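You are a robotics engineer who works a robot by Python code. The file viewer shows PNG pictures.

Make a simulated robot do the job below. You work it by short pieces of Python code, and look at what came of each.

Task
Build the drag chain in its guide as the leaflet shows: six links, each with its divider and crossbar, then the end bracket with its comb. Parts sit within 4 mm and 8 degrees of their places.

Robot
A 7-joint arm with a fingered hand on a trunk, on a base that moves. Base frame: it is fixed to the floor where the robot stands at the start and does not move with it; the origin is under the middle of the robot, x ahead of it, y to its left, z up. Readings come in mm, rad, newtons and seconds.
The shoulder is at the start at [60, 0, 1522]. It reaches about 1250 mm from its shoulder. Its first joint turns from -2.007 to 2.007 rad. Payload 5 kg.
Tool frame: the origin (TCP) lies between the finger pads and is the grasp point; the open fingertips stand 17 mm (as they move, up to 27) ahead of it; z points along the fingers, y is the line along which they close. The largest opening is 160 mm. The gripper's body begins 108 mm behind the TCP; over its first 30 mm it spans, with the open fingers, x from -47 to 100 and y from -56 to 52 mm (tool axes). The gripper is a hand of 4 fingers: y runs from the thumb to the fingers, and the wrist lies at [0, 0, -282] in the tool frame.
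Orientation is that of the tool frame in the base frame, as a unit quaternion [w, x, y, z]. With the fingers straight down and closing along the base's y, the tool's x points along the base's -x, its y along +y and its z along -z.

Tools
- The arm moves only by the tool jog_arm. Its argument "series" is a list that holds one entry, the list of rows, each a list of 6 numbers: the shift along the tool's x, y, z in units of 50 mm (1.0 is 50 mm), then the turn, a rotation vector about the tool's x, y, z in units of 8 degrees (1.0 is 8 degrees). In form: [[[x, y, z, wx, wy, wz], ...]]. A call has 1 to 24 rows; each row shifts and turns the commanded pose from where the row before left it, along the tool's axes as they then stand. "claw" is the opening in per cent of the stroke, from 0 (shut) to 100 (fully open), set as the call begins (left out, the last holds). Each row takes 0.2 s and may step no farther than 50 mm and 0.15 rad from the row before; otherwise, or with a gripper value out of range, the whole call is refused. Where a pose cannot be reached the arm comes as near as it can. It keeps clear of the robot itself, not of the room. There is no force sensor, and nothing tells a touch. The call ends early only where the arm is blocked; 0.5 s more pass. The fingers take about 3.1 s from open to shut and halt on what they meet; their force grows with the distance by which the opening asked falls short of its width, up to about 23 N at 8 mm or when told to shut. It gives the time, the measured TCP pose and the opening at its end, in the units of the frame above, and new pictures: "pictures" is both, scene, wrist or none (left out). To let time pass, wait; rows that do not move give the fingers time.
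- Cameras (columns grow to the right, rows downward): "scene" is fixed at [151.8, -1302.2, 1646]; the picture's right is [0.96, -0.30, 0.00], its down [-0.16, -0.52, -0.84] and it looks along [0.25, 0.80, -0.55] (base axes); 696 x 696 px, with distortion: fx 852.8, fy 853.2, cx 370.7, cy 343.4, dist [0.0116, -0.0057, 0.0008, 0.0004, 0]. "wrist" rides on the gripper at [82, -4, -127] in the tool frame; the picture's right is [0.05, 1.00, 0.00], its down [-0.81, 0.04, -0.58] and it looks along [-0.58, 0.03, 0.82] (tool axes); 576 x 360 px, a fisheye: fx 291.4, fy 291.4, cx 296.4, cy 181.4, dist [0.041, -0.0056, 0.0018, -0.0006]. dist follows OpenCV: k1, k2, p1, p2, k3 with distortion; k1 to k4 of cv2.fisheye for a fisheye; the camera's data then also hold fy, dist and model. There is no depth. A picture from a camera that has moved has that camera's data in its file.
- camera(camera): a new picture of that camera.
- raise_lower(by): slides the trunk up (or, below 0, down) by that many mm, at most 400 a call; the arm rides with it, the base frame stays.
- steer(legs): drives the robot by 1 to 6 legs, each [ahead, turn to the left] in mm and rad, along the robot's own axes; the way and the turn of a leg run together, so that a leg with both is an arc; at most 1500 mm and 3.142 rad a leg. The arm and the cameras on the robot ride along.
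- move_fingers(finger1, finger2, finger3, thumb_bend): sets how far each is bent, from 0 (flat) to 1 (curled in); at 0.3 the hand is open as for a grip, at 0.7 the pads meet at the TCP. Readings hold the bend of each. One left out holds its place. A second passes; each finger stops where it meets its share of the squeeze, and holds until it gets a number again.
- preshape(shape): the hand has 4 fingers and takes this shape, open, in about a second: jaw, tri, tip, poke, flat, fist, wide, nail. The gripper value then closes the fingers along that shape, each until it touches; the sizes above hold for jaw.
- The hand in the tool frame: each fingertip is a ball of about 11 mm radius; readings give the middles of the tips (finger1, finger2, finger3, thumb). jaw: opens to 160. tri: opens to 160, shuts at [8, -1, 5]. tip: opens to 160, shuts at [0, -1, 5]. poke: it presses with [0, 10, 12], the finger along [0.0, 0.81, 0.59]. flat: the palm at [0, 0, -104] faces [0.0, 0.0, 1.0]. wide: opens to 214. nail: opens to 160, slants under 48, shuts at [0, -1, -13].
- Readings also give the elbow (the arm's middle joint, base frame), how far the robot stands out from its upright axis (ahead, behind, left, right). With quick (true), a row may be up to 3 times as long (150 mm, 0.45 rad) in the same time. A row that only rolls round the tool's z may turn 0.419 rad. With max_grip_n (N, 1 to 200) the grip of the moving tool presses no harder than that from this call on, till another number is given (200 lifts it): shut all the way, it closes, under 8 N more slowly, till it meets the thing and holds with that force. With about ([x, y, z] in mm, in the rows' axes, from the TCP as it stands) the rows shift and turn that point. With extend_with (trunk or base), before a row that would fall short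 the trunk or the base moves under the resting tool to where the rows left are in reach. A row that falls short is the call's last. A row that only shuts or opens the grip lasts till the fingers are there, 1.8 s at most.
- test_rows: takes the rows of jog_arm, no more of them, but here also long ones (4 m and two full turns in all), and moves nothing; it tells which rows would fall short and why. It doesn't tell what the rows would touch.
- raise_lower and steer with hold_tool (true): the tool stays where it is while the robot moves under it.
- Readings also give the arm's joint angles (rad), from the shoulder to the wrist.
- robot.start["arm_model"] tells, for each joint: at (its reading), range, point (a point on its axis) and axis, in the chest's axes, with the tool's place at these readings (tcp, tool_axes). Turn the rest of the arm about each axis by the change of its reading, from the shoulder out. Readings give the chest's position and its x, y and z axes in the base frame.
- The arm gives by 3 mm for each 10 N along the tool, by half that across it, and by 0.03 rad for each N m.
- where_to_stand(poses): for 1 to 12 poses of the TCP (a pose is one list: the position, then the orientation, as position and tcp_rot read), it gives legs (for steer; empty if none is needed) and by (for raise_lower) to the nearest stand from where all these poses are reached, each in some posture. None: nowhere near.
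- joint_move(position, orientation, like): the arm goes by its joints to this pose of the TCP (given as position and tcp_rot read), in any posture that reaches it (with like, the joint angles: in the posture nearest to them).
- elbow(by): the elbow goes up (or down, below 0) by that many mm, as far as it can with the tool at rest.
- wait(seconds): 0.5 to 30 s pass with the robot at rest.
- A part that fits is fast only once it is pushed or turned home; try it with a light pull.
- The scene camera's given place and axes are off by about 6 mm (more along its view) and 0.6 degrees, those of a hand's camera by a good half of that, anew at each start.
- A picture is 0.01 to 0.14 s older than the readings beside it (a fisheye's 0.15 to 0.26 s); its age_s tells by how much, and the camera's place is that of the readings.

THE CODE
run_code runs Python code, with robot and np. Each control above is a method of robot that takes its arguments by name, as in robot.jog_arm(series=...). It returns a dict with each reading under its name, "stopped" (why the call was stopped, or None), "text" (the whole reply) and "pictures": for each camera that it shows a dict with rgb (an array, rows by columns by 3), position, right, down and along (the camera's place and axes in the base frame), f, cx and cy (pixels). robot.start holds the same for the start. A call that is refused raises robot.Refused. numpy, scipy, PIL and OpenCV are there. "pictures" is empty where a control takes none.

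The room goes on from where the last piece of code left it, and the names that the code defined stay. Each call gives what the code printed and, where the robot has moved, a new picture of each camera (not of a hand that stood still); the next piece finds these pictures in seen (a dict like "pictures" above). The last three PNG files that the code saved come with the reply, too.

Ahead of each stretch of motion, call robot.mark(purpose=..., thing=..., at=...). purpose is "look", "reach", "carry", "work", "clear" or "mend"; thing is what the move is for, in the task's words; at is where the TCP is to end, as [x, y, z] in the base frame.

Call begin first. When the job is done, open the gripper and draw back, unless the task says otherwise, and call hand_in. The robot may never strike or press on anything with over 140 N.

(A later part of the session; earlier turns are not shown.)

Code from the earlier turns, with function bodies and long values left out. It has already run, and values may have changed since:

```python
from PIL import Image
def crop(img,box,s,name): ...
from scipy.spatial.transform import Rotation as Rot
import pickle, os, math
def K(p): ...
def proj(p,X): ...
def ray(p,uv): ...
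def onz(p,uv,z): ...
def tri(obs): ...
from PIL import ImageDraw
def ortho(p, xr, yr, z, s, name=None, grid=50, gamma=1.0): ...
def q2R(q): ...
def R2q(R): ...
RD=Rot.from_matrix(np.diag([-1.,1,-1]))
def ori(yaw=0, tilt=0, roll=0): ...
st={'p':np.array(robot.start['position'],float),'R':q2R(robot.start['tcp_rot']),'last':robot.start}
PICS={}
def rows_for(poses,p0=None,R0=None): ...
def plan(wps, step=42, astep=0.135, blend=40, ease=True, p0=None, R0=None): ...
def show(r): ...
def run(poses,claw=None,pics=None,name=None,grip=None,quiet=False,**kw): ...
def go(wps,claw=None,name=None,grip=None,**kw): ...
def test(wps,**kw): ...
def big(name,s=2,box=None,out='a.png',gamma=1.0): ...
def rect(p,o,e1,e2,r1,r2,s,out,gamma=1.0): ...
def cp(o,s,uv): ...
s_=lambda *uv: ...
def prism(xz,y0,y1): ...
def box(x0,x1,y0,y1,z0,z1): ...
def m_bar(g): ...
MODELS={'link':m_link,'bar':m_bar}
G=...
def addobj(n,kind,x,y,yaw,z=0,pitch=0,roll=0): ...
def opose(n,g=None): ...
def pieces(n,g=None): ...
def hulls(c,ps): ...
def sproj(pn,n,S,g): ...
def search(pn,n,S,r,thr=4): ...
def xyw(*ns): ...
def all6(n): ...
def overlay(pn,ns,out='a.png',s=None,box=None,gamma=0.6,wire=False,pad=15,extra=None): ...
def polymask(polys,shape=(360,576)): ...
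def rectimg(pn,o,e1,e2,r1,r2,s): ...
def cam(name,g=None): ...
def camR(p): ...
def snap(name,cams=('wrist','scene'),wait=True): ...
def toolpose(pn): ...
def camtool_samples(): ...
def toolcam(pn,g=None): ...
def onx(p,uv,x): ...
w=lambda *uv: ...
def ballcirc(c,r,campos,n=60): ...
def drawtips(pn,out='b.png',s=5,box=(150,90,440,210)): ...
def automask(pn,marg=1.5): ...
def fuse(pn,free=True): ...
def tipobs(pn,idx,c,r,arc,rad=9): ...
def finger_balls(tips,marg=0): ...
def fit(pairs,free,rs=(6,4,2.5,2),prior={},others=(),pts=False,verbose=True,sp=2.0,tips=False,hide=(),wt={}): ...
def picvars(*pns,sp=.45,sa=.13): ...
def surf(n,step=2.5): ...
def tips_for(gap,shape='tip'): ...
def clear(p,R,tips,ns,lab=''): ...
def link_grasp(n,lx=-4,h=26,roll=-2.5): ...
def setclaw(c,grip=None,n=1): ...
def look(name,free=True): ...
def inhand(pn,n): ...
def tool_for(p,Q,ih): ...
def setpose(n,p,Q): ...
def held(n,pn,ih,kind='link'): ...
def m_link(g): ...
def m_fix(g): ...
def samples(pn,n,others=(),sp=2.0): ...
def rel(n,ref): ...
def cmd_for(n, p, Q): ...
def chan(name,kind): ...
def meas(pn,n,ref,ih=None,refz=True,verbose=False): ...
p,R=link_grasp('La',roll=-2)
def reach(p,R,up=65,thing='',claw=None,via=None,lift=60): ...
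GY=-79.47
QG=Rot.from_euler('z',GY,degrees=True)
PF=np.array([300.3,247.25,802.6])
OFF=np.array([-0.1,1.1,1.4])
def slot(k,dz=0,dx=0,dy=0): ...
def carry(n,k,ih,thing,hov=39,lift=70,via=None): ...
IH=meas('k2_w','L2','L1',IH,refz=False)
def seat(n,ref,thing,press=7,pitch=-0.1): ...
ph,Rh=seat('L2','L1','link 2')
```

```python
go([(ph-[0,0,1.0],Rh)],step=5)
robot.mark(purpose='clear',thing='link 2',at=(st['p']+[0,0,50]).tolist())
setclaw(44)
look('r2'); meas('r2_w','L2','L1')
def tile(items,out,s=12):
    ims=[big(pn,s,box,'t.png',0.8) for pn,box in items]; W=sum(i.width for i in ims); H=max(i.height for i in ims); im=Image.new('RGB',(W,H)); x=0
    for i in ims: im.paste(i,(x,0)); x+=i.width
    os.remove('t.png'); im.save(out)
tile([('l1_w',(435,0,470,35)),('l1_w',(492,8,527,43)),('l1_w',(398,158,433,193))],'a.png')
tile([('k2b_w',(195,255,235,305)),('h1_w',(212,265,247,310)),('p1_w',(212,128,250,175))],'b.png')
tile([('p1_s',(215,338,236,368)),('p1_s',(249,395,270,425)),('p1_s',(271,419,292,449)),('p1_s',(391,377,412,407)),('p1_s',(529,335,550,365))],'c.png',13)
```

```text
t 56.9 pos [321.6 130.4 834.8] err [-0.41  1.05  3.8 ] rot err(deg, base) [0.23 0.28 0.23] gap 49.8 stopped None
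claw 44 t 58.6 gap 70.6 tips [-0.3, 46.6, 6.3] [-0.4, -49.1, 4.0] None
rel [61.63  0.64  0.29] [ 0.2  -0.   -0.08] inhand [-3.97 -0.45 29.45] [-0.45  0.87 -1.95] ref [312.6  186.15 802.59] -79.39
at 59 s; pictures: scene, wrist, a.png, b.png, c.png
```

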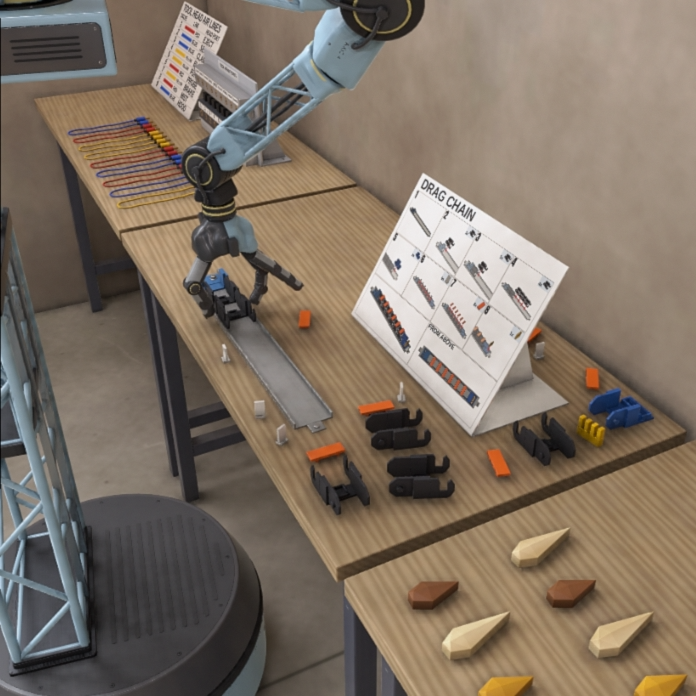

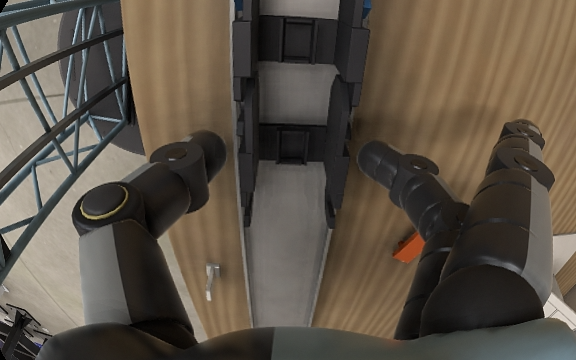

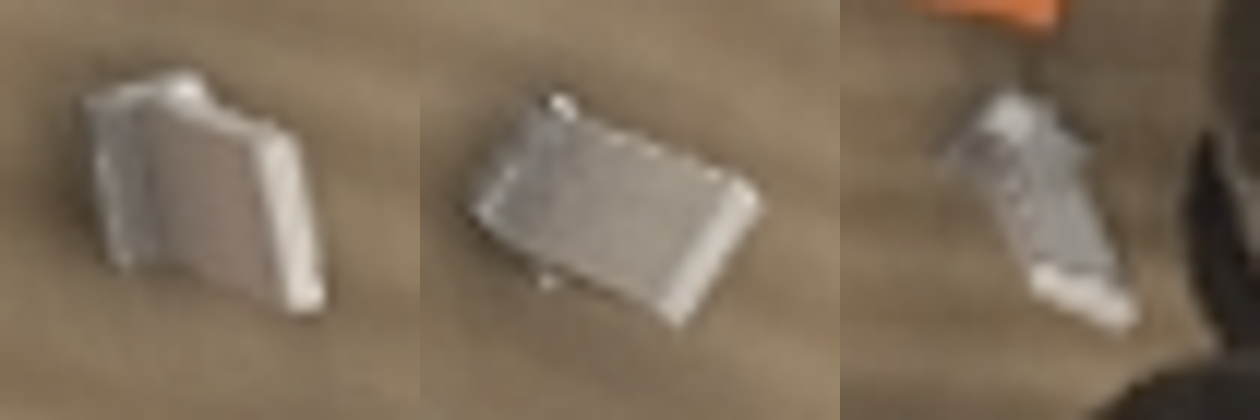

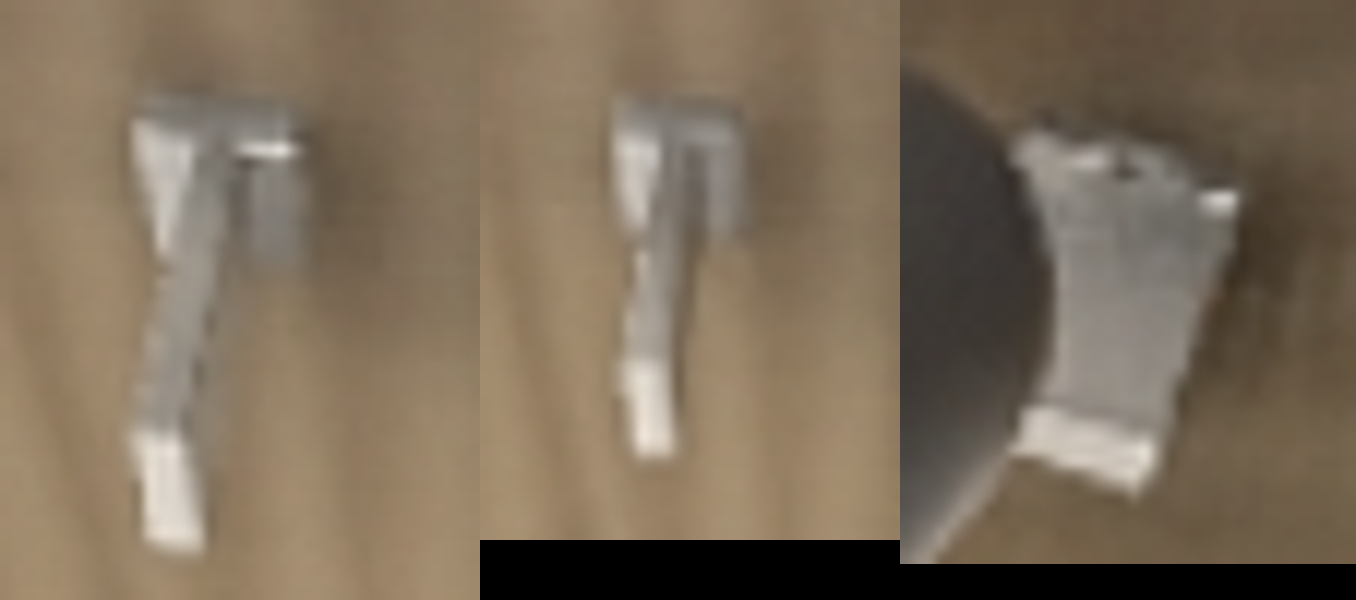

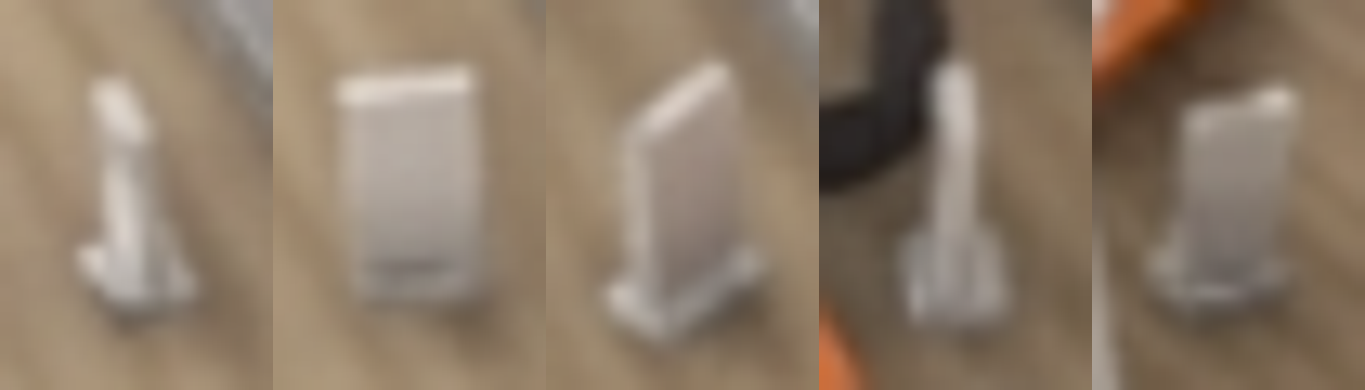

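```python
def m_div(g): return [box(-g['dl']/2,g['dl']/2,-g['dw']/2,g['dw']/2,0,g['dh']),box(-g['pl']/2,g['pl']/2,-g['pt']/2,g['pt']/2,0,g['pH'])]
MODELS['dv']=m_div; G.update(dl=18.,dw=12.,dh=3.,pl=17.,pt=4.,pH=31.)
_chan2=chan
def chan(name,kind):
    if kind=='dv':
        a=PICS[name]['rgb'].astype(float); return 1.5*(a[...,2]-0.55*a[...,0])
    return _chan2(name,kind)
SC=cam('r2_s')
for n,uv,yaw in[('D1',(225.3,358.5),100),('D2',(259.8,415),-10),('D3',(281.5,440.5),35),('D4',(401.5,398),70),('D5',(538.5,355),-5)]:
    X=onz(SC,uv,802)[0]; addobj(n,'dv',X[0],X[1],yaw); fit([('r2_s',n)],xyw(n),rs=(3,2,2),sp=1,prior={n+'.yaw':20})
DV=['D1','D2','D3','D4','D5']
DP=[('r2_s',n) for n in DV]+[('l1_w','D2'),('l1_w','D3'),('l1_w','D4'),('k2b_w','D1'),('h1_w','D1'),('r2_w','D1'),('k2_w','D1'),('s0_w','D2'),('s0_w','D3'),('p1_w','D4')]
DS=['dl','dw','dh','pl','pt','pH']
pp=picvars('k2b_w','r2_w','k2_w','h1_w',sp=.6)
fit(DP,xyw(*DV)+DS+list(pp),rs=(4,3,2,2),sp=1,prior={**pp,**{k:2. for k in DS}},hide=('_w.',))
def tileov(items,out,s=12,pad=8):
    ims=[overlay(pn,[n],'t.png',s=s,pad=pad,gamma=.8) for pn,n in items]; os.remove('t.png')
    rows=[[]]; x=0
    for i in ims:
        if x+i.width>1500: rows.append([]); x=0
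        rows[-1].append(i); x+=i.width
    im=Image.new('RGB',(max(sum(i.width for i in r) for r in rows),sum(max(i.height for i in r) for r in rows))); y=0
    for r in rows:
        x=0
        for i in r: im.paste(i,(x,y)); x+=i.width
        y+=max(i.height for i in r)
    im.save(out)
tileov(DP,'a.png',10,5)
for n,uv,yaw in[('B1',(305,317.5),-20),('B2',(376,406),90),('B3',(325.5,451),95),('B4',(498.5,461.5),-5),('B5',(592.5,377),-25),('B6',(533,334),130)]:
    X=onz(SC,uv,808)[0]; addobj(n,'bar',X[0],X[1],yaw); 
    if n!='B6': fit([('r2_s',n)],xyw(n),rs=(4,3,2),sp=1)
BP=[('r2_s',n) for n in('B1','B2','B3','B4','B5')]+[('l1_w',n) for n in('B1','B2','B3','B4')]+[('p1_w','B1'),('p1_w','B2'),('g1_w','B2'),('g1_w','B4'),('h1_w','B1')]
fit(BP,xyw('B1','B2','B3','B4','B5')+['bw','bl','b0','b1'],rs=(3,2,2),sp=1.5)
tileov(BP,'b.png',7,6)
```

```text
n 44 med 0.14 D1.x=284.84(0.20) D1.y=-10.78(0.71) D1.yaw=92.97(1.62)
n 57 med 0.24 D2.x=312.49(0.19) D2.y=-194.61(0.48) D2.yaw=-6.68(3.35)
n 61 med 0.36 D3.x=332.89(0.19) D3.y=-268.26(0.45) D3.yaw=37.90(2.05)
n 52 med 0.21 D4.x=547.71(0.31) D4.y=-214.89(0.67) D4.yaw=66.75(1.51)
n 51 med 0.23 D5.x=826.12(0.38) D5.y=-166.57(0.54) D5.yaw=14.31(2.57)
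n 839 med 0.29 D1.x=284.25(0.23) D1.y=-15.42(0.66) D1.yaw=94.74(0.64) D2.x=312.41(0.11) D2.y=-194.38(0.21) D2.yaw=-12.16(1.77) D3.x=332.60(0.11) D3.y=-268.92(0.17) D3.yaw=33.27(1.23) D4.x=548.32(0.19) D4.y=-216.08(0.28) D4.yaw=65.82(1.50) D5.x=826.02(0.35) D5.y=-166.72(0.48) D5.yaw=2.95(3.08) dl=15.64(0.30) dw=11.31(0.16) dh=3.18(0.30) pl=16.27(0.22) pt=1.99(0.19) pH=29.78(0.24)
n 51 med 0.16 B1.x=450.67(0.26) B1.y=73.34(0.51) B1.yaw=-16.84(0.74)
n 81 med 0.26 B2.x=497.65(0.28) B2.y=-233.68(0.23) B2.yaw=89.79(0.80)
n 90 med 0.08 B3.x=390.30(0.23) B3.y=-318.43(0.17) B3.yaw=97.94(0.58)
n 80 med 0.21 B4.x=632.61(0.16) B4.y=-418.39(0.28) B4.yaw=-7.41(0.50)
n 60 med 0.19 B5.x=879.37(0.26) B5.y=-262.56(0.38) B5.yaw=-28.01(0.61)
n 916 med 0.14 B1.x=449.41(0.09) B1.y=66.29(0.20) B1.yaw=-16.74(0.27) B2.x=495.98(0.07) B2.y=-239.12(0.04) B2.yaw=90.49(0.13) B3.x=389.41(0.14) B3.y=-323.13(0.09) B3.yaw=98.20(0.29) B4.x=630.31(0.13) B4.y=-422.51(0.16) B4.yaw=-7.16(0.36) B5.x=876.10(0.32) B5.y=-267.25(0.47) B5.yaw=-28.01(0.71) bw=19.01(0.09) bl=55.32(0.13) b0=7.85(0.12) b1=11.82(0.11)
at 59 s; pictures: a.png, b.png
```

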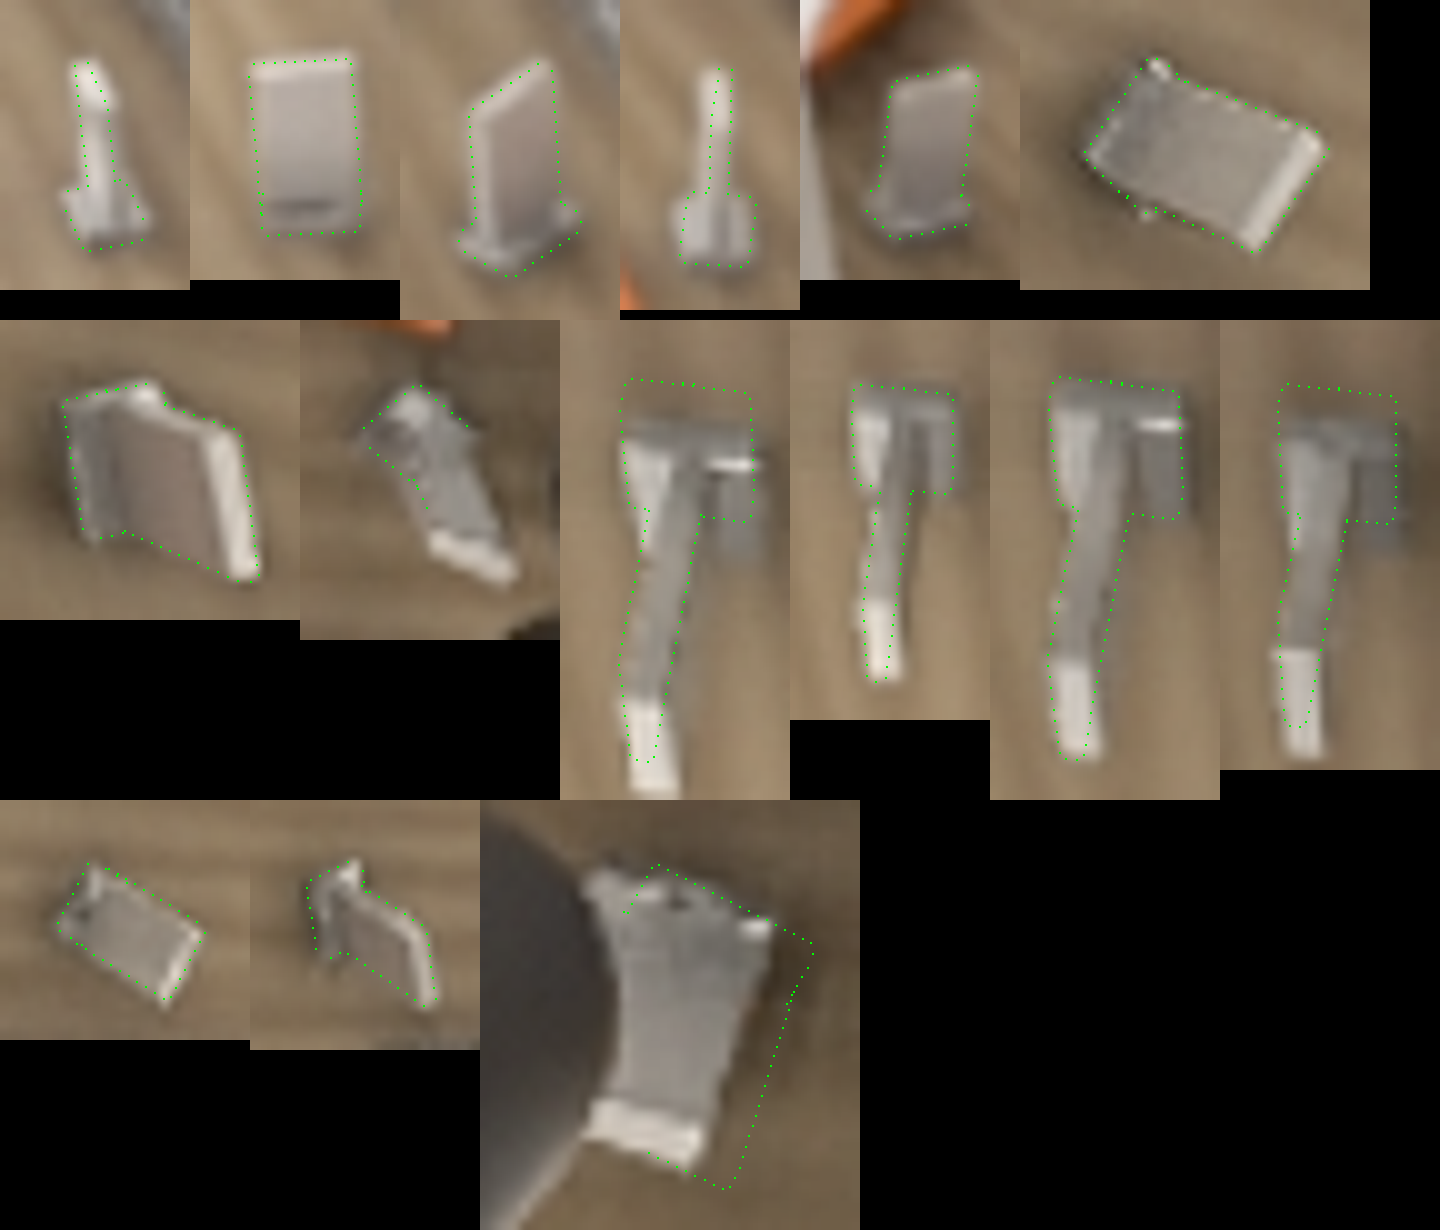

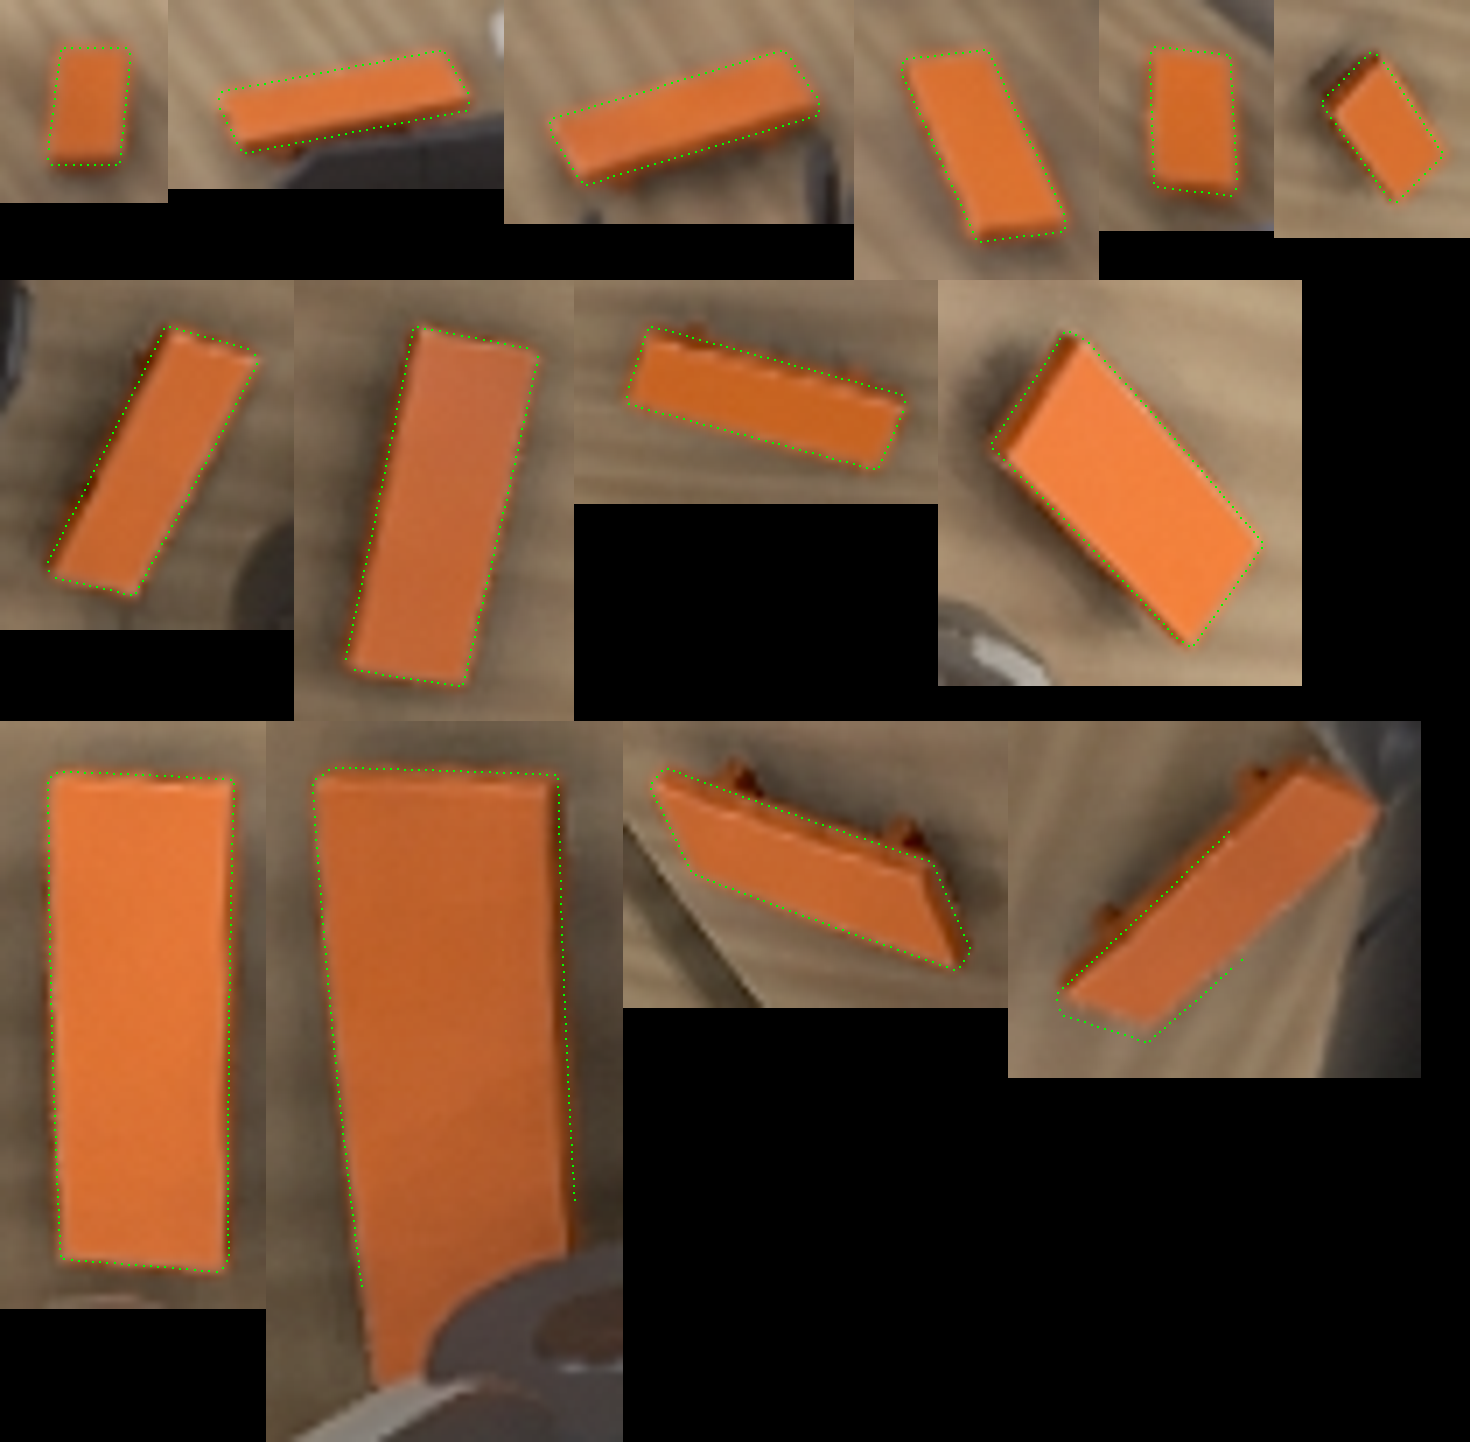

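```python
def drawhand(pn,out,box,s,tips=None,marg=0):
    c=cam(pn); im=big(pn,s,box,out,0.6); d=ImageDraw.Draw(im); w=PICS[pn[:-1]+'w']; P,R=w['tool']
    B=finger_balls(w['tips'] if tips is None else tips,marg)
    for i,(b,r) in enumerate(B):
        if i%7 in(0,):
            for u,v in (proj(c,ballcirc(P+R.apply(b),r,c['position'],90))+.5-box[:2])*s: d.point([u,v],fill=(0,255,0)); d.point([u+1,v],fill=(0,255,0))
    im.save(out)
drawhand('r2_w','a.png',(60,100,440,330),4)
drawhand('r2_s','b.png',(175,200,315,335),9)
tc=toolcam('r2_w'); print(PICS['r2_w']['tips'])
```

```text
[[30.3, 120.9, -12.6], [-0.3, 46.6, 6.3], [-30.2, 124.6, -14.8], [-0.4, -49.1, 4.0]]
at 59 s; pictures: a.png, b.png
```

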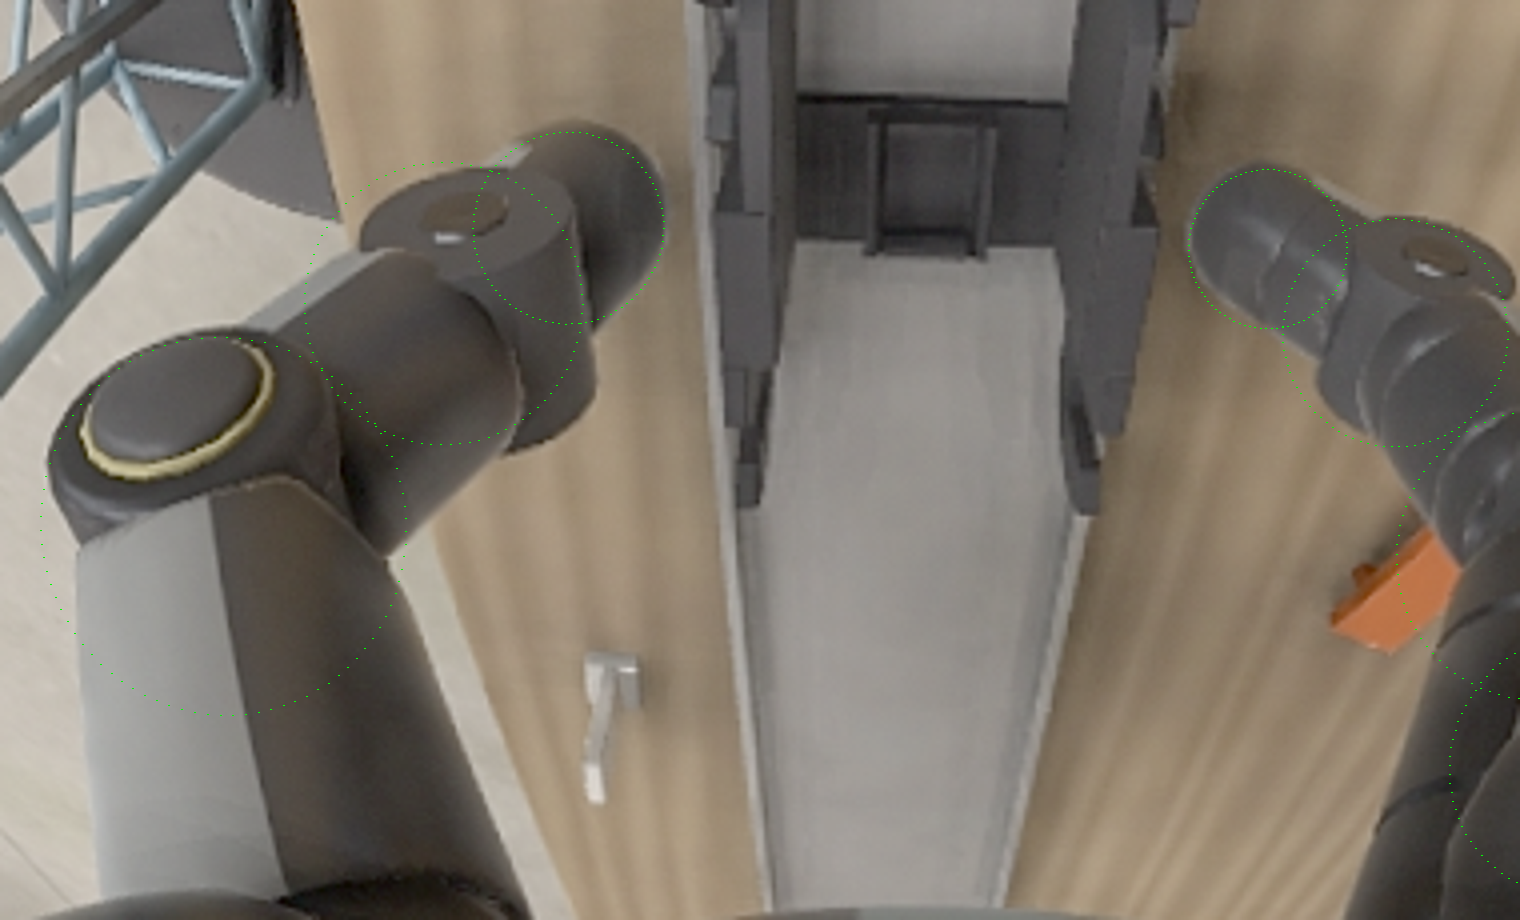

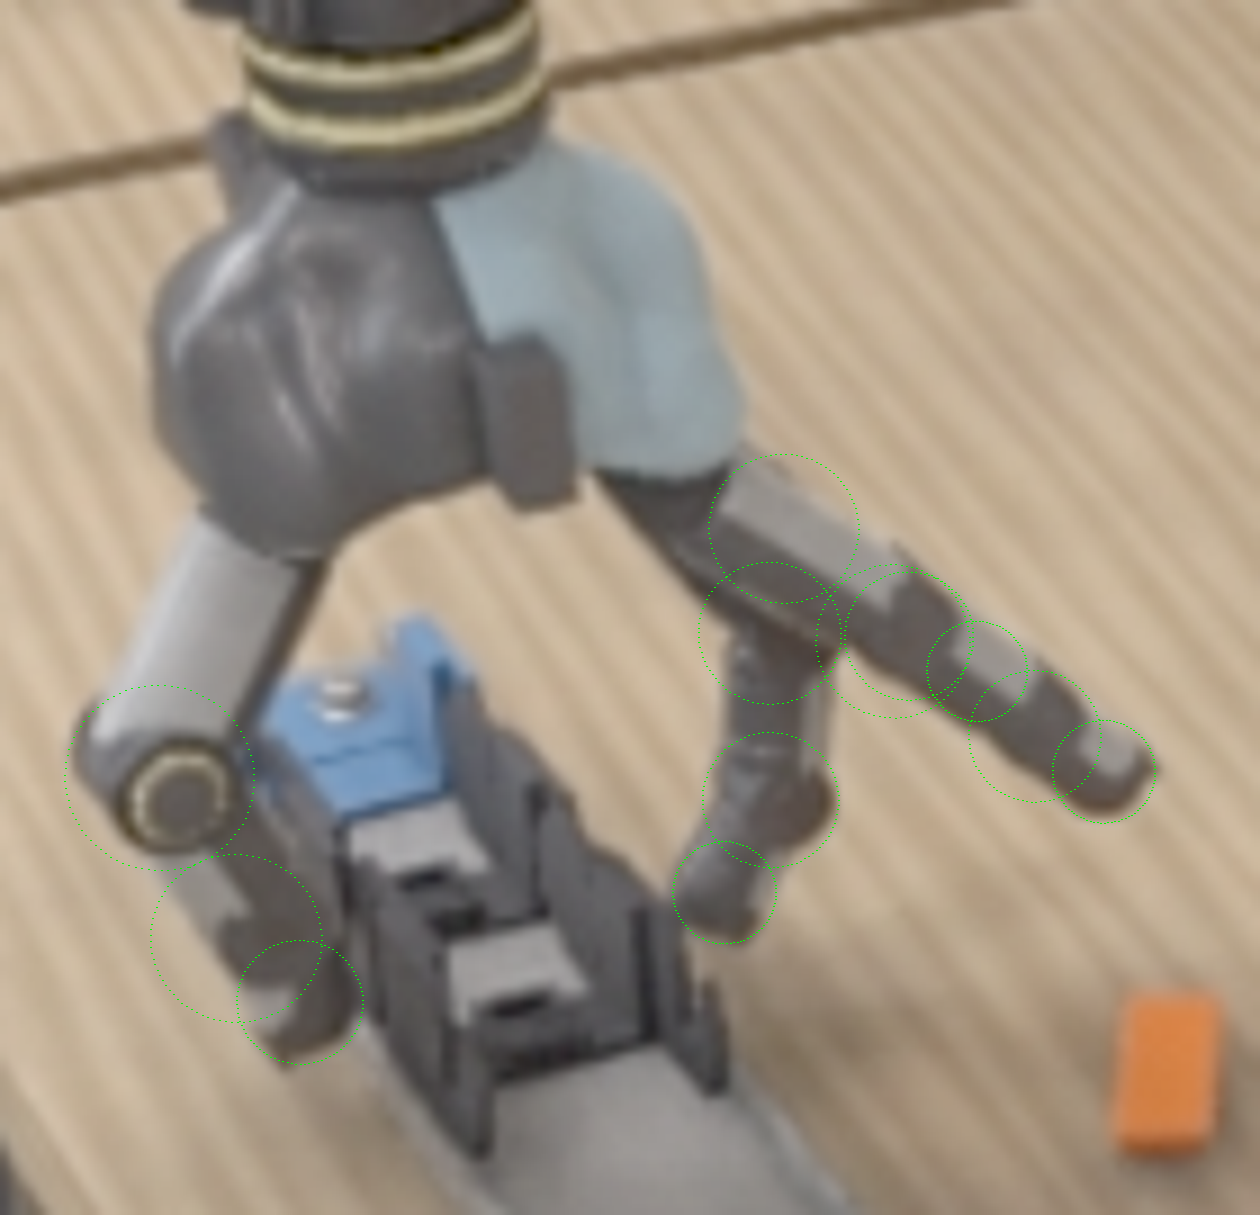

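```python
def finger_balls(tips,marg=0):
    out=[]; tips=np.array(tips,float)
    for i,t in enumerate(tips):
        if i==3: ch=[(t,13),(t+[0,-8*min(1.6,(100+t[1])/50),-18],15.5),(np.array([0,0.5*t[1]-46,-56]),19),(np.array([0,-45,-110.]),22)]
        elif t[1]>92: 
            a=(t[1]-92)/32; ch=[(t,11),(t+[0,-15*a,-20+7*a],14),(np.array([t[0],72+8*a,-54-5*a]),16),(np.array([t[0],45,-105.]),17)]
        else: ch=[(t,11),(t+[0,13*min(1.3,(91-t[1])/45)-3*(t[1]>80),-19],14),(np.array([t[0],0.42*t[1]+44,-52]),15),(np.array([t[0],45,-105.]),16)]
        for (a,ra),(b,rb) in zip(ch[:-1],ch[1:]):
            for u in np.linspace(0,1,7): out.append((a+(b-a)*u,ra+(rb-ra)*u+marg))
    return out
def tips_for(gap,N=0):
    y=123.5-26*N/23; z=-13+17*(N/23)**0.8
    return [[30,y,z],[0,gap/2+10.4,6],[-30,y,z],[0,-gap/2-13.6,3.8]]
G.update(dl=16.,dw=12.,dh=3.,pl=16.,pt=3.,pH=31.); G['D4.x']=548; G['D4.y']=-219.5; G['D1.y']=-17.5
p,R=link_grasp('Lc',h=27,roll=-2.5)
for gap,N in((71,0),(54,8),(54,12)): clear(p,R,tips_for(gap,N),['Lc','Ld','D4','B2'],str(N))
```

```text
0 table [39.6 17.2 39.6 13.3] Lc:[64.1  7.5 61.2  7.5] Ld:[145.2 116.9 146.5  11.8] D4:[ 56.9  32.8  15.5 128.4] B2:[ 43.9  12.9  44.8 100. ]
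8 table [31.9 16.9 31.9 13.7] Lc:[60.9 -1.  57.6 -1. ] Ld:[145.2 108.5 146.4  17.8] D4:[ 53.6  36.9   5.1 120.2] B2:[34.8 18.8 35.7 91.7]
12 table [28.9 16.9 28.9 13.7] Lc:[59.  -1.  55.8 -1. ] Ld:[145.  108.5 146.2  17.8] D4:[ 52.3  36.9   0.6 120.2] B2:[29.7 18.8 31.  91.7]
at 59 s; pictures: none, as the robot has not moved
```

```python
p,R=link_grasp('Lc',h=27,roll=-3)
reach(p,R,thing='link 3')
setclaw(27,grip=6)
look('g3'); print(st['last']['fingertips'],st['last']['finger_gap'])
addobj('L3','link',G['Lc.x'],G['Lc.y'],G['Lc.yaw'],z=1); fit([('g3_w','L3')],all6('L3'),rs=(6,4,3,2))
IH=inhand('g3_w','L3'); print(IH[0],(RD.inv()*IH[1]).as_euler('ZYX',degrees=True))
overlay('g3_w',['L3'],'a.png',pad=30)
```

```text
t 63.1 pos [ 506.6 -311.4  831.6] err [ 2.75  0.74 -0.64] rot err(deg, base) [ 0.11  0.26 -0.15] gap 70.6 stopped None
claw 27 t 64.2 gap 52.6 tips [0.2, 36.2, 5.3] [-0.2, -39.9, 4.1] None
[[29.7, 103.6, 0.8], [0.2, 36.2, 5.3], [-30.0, 104.8, 0.9], [0.1, -38.8, 4.3]] 52.0
n 303 med 0.22 L3.x=507.11(0.09) L3.y=-311.31(0.04) L3.z=0.60(0.14) L3.yaw=-5.76(0.05) L3.pitch=0.22(0.23) L3.roll=-0.09(0.12)
[-2.8  -1.57 31.36] [ 0.02  0.05 -3.32]
at 65 s; pictures: scene, wrist, a.png
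```

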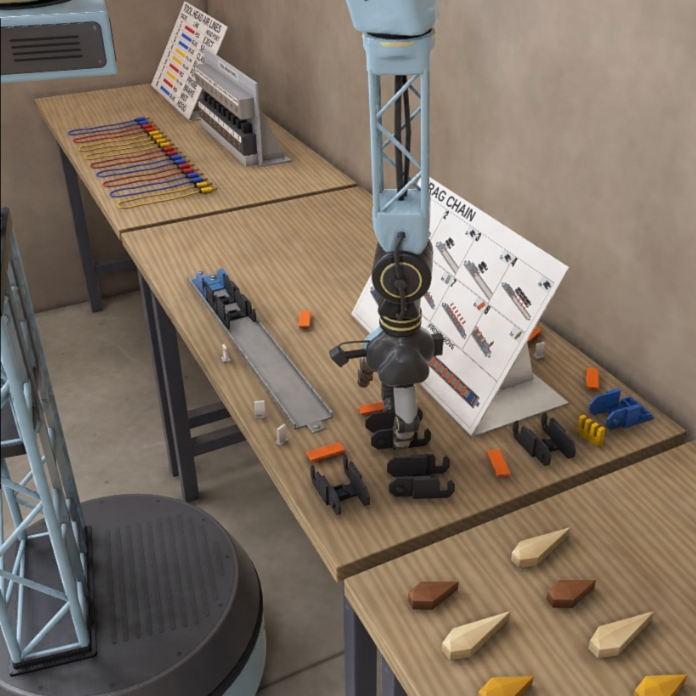

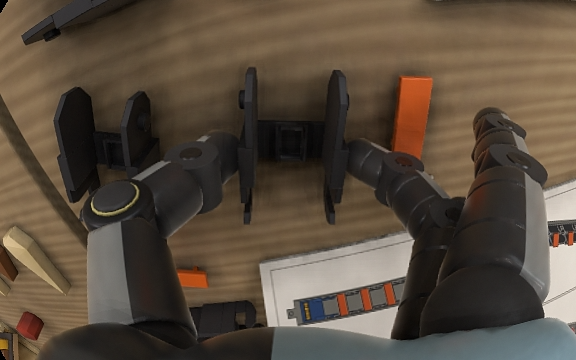

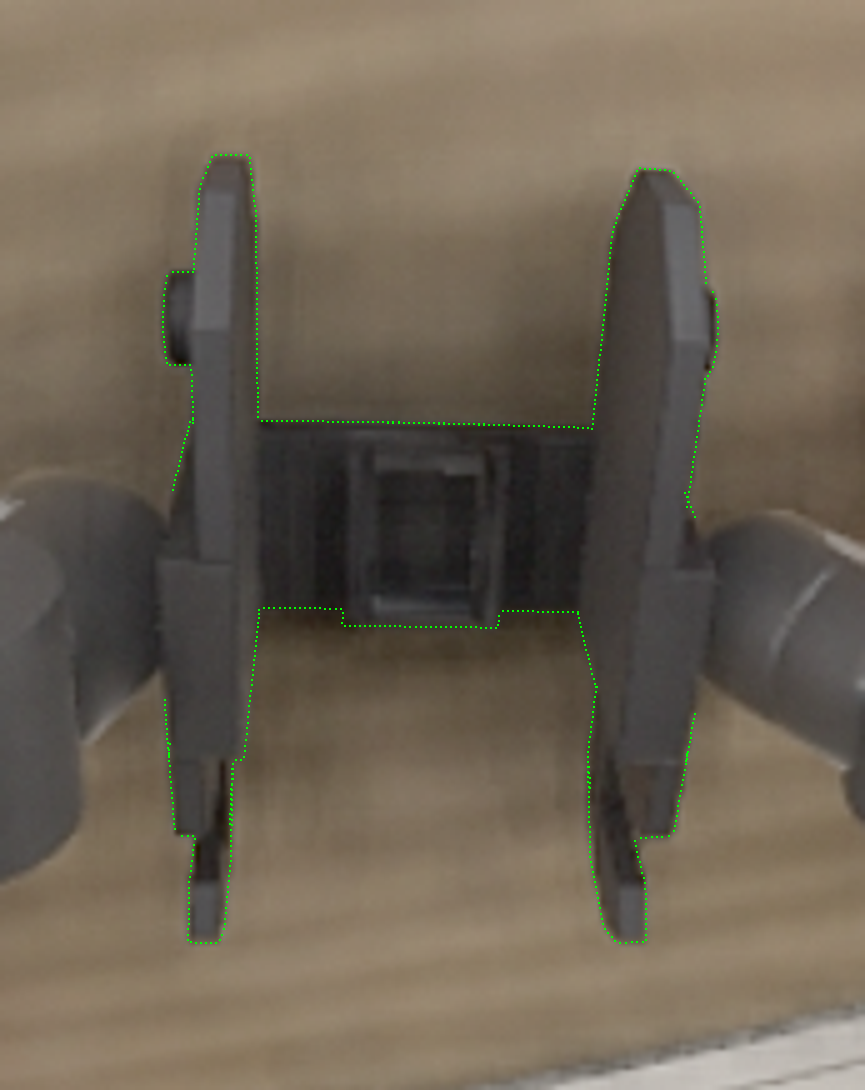

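```python
carry('L3',3,IH,'link 3')
look('k3'); setpose('L2',slot(2),QG)
IH=meas('k3_w','L3','L2',IH,refz=False)
overlay('k3_w',['L3','L2'],'a.png',pad=20); print(st['last']['fingertips'])
overlay('k3_s',['D4','B2'],'b.png',pad=25)
```

```text
t 68.0 pos [334.3  66.9 872.5] err [0.67 0.88 0.91] rot err(deg, base) [-0.05  0.47  0.13] gap 52.1 stopped None
rel [63.17 -0.5  38.17] [0.16 0.14 0.09] inhand [-2.79 -1.46 31.34] [ 0.04  0.15 -2.91] ref [323.94 125.82 802.6 ] -79.27
[[29.4, 96.0, 3.9], [0.2, 36.2, 5.3], [-30.4, 97.5, 4.4], [0.1, -38.8, 4.3]]
at 68 s; pictures: scene, wrist, a.png, b.png
```

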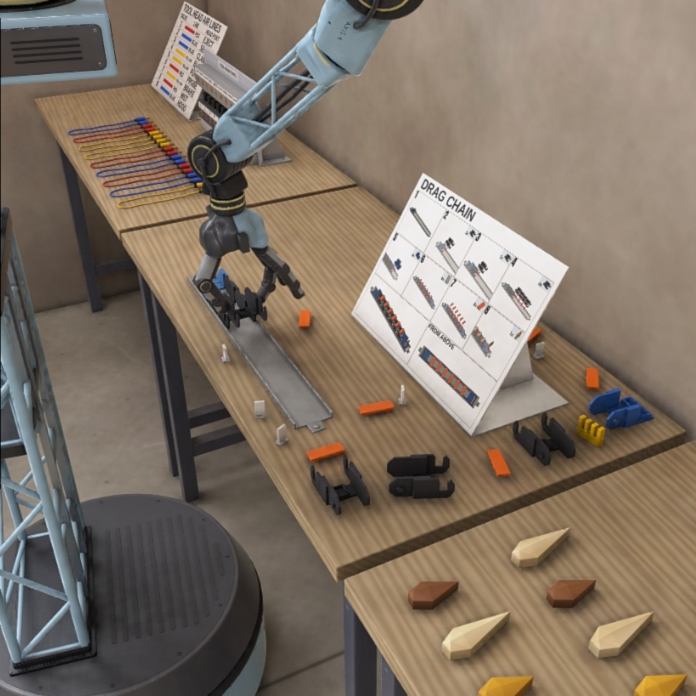

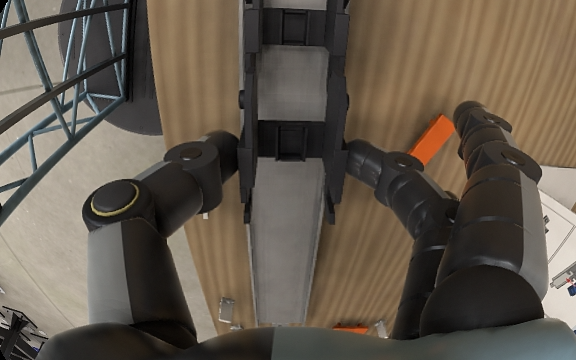

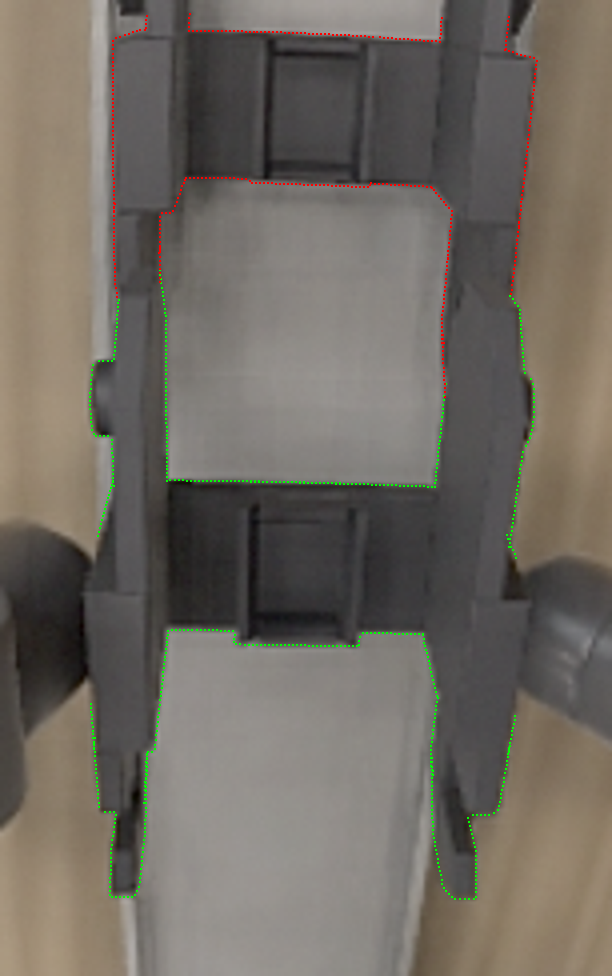

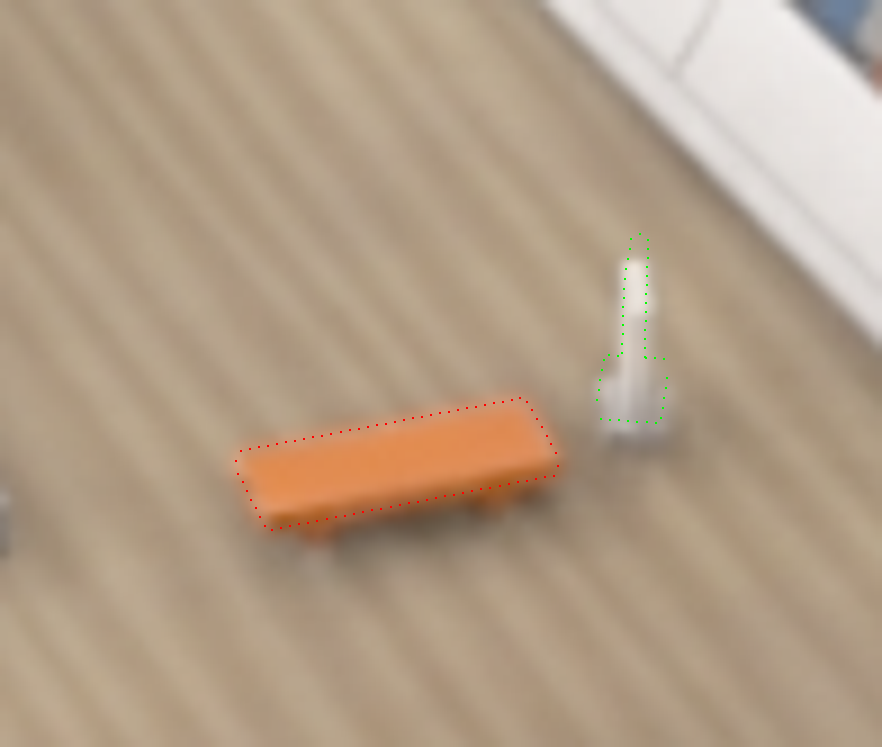

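```python
ph,Rh=seat('L3','L2','link 3',press=2.5)
look('k3b',free=False); meas('k3b_w','L3','L2',IH)
overlay('k3b_w',['L3','L2'],'a.png',pad=20)
if abs(rel('L3','L2')[0][2])<1.2:
    robot.mark(purpose='clear',thing='link 3',at=(st['p']+[0,0,50]).tolist())
    setclaw(44,grip=200); look('r3'); meas('r3_w','L3','L2')
```

```text
t 70.2 pos [335.5  66.9 833.8] err [ 1.37 -0.54  2.49] rot err(deg, base) [-0.18  0.39  0.03] gap 52.3 stopped None
rel [61.88 -0.05  0.5 ] [-0.27 -0.27 -0.3 ] inhand [-2.58 -1.32 30.36] [-0.01  0.11 -2.94] ref [324.87 125.05 802.7 ] -79.43
claw 44 t 72.4 gap 69.0 tips [0.2, 45.2, 6.5] [0.0, -47.9, 4.3] None
rel [61.81  0.13  0.43] [-0.13  0.11  0.03] inhand [-2.48 -1.28 28.63] [ 0.05  0.42 -2.8 ] ref [324.32 125.35 802.4 ] -79.43
at 73 s; pictures: scene, wrist, a.png
```

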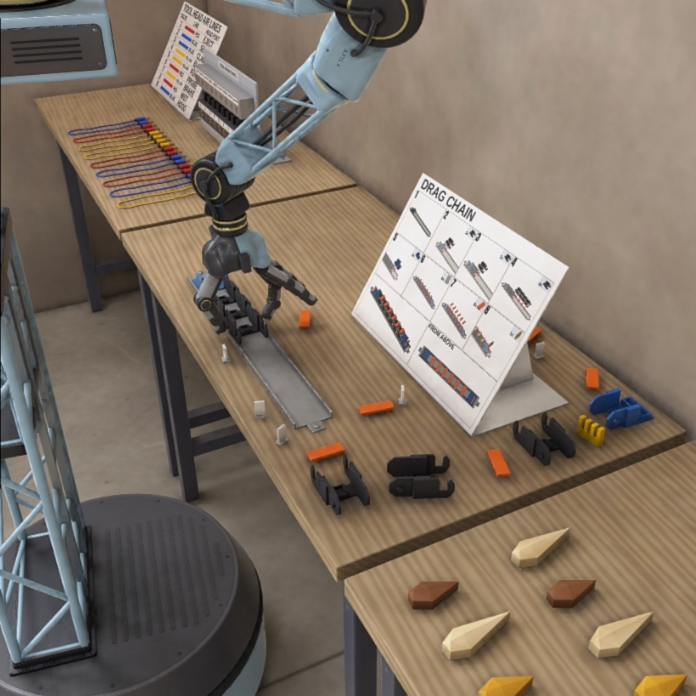

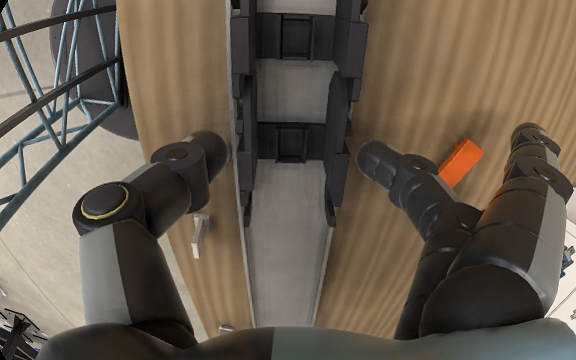

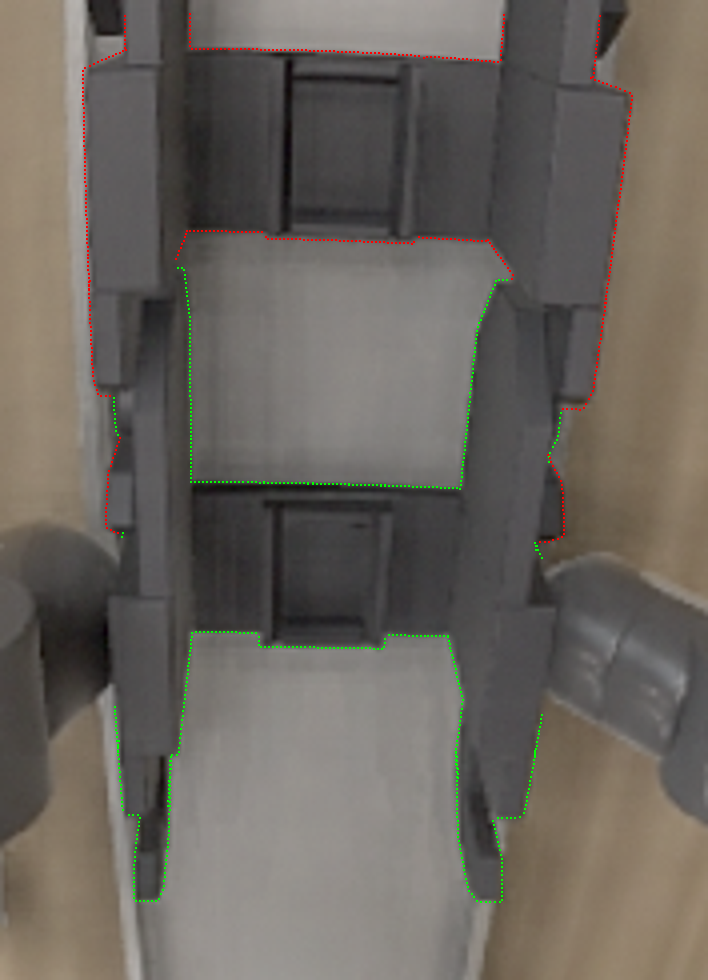

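```python
fit([('r3_w','D1'),('k3b_w','D1')],xyw('D1'),rs=(6,4,2),sp=1); fit([('r3_s','D4')],xyw('D4'),rs=(4,3,2),sp=1,prior={'D4.yaw':10})
tileov([('r3_w','D1'),('k3b_w','D1'),('r3_s','D4')],'a.png',12,8)
print(QG.inv().apply(opose('D1')[0]-PF))
def tips_for(gap,N=0):
    y,z=(95,4.5) if N else (123.5,-13)
    return [[30,y,z],[0,gap/2+10.4,6],[-30,y,z],[0,-gap/2-13.6,3.8]]
for lx,h,roll in((-4,27,-2),(-5,28,-1),(-5,29,0)):
    Rt=ori(GY,0,roll); pt=slot(4)+QG.apply([lx,0,h])-Rt.apply([0,-0.6,4.9])
    for gap in(52,61,66): clear(pt,Rt,tips_for(gap,0),['D1'],str((lx,h,roll,gap)))
p,R=link_grasp('Ld',lx=-5,h=28,roll=-1)
for gap,N in((68,0),(52,23)): clear(p,R,tips_for(gap,N),['Ld','Le','D4','B2','B3'],str(N))
```

```text
n 164 med 0.43 D1.x=285.07(0.06) D1.y=-17.78(0.13) D1.yaw=94.37(0.52)
n 51 med 0.22 D4.x=546.72(0.27) D4.y=-223.47(0.51) D4.yaw=61.60(1.58)
[257.79 -63.41  -2.28]
(-4, 27, -2, 52) table [40.8 18.8 40.8 16.3] D1:[136.6  86.5 133.8   4.4]
(-4, 27, -2, 61) table [40.8 18.9 40.8 16.2] D1:[136.6  90.9 133.8   1.3]
(-4, 27, -2, 66) table [40.8 19.  40.8 16.1] D1:[136.6  93.3 133.8  -0.5]
(-5, 28, -1, 52) table [39.7 19.1 39.7 18. ] D1:[138.1  86.7 135.    5.8]
(-5, 28, -1, 61) table [39.7 19.2 39.7 17.9] D1:[138.1  91.  135.    2.7]
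(-5, 28, -1, 66) table [39.7 19.3 39.7 17.9] D1:[138.1  93.4 135.    1. ]
(-5, 29, 0, 52) table [38.5 19.5 38.5 19.7] D1:[139.4  86.7 136.3   7. ]
(-5, 29, 0, 61) table [38.5 19.5 38.5 19.7] D1:[139.4  91.1 136.3   3.9]
(-5, 29, 0, 66) table [38.5 19.5 38.5 19.7] D1:[139.4  93.5 136.3   2.1]
0 table [37.4 17.  37.4 15.6] Ld:[64.5  6.  61.5  6. ] Le:[ 86.5  85.3 133.4  57. ] D4:[ 69.7 127.1  72.4 232.3] B2:[ 49.5 110.6  69.8 208.9] B3:[ 80.   94.7 131.3 145.5]
23 table [19.4 16.9 19.4 15.7] Ld:[53.4 -2.  49.7 -2. ] Le:[ 77.5  82.2 128.1  57.2] D4:[ 94.8 132.3  96.7 224.3] B2:[ 66.9 115.8  85.5 201.2] B3:[ 66.6  95.8 124.1 139.5]
at 73 s; pictures: a.png
```

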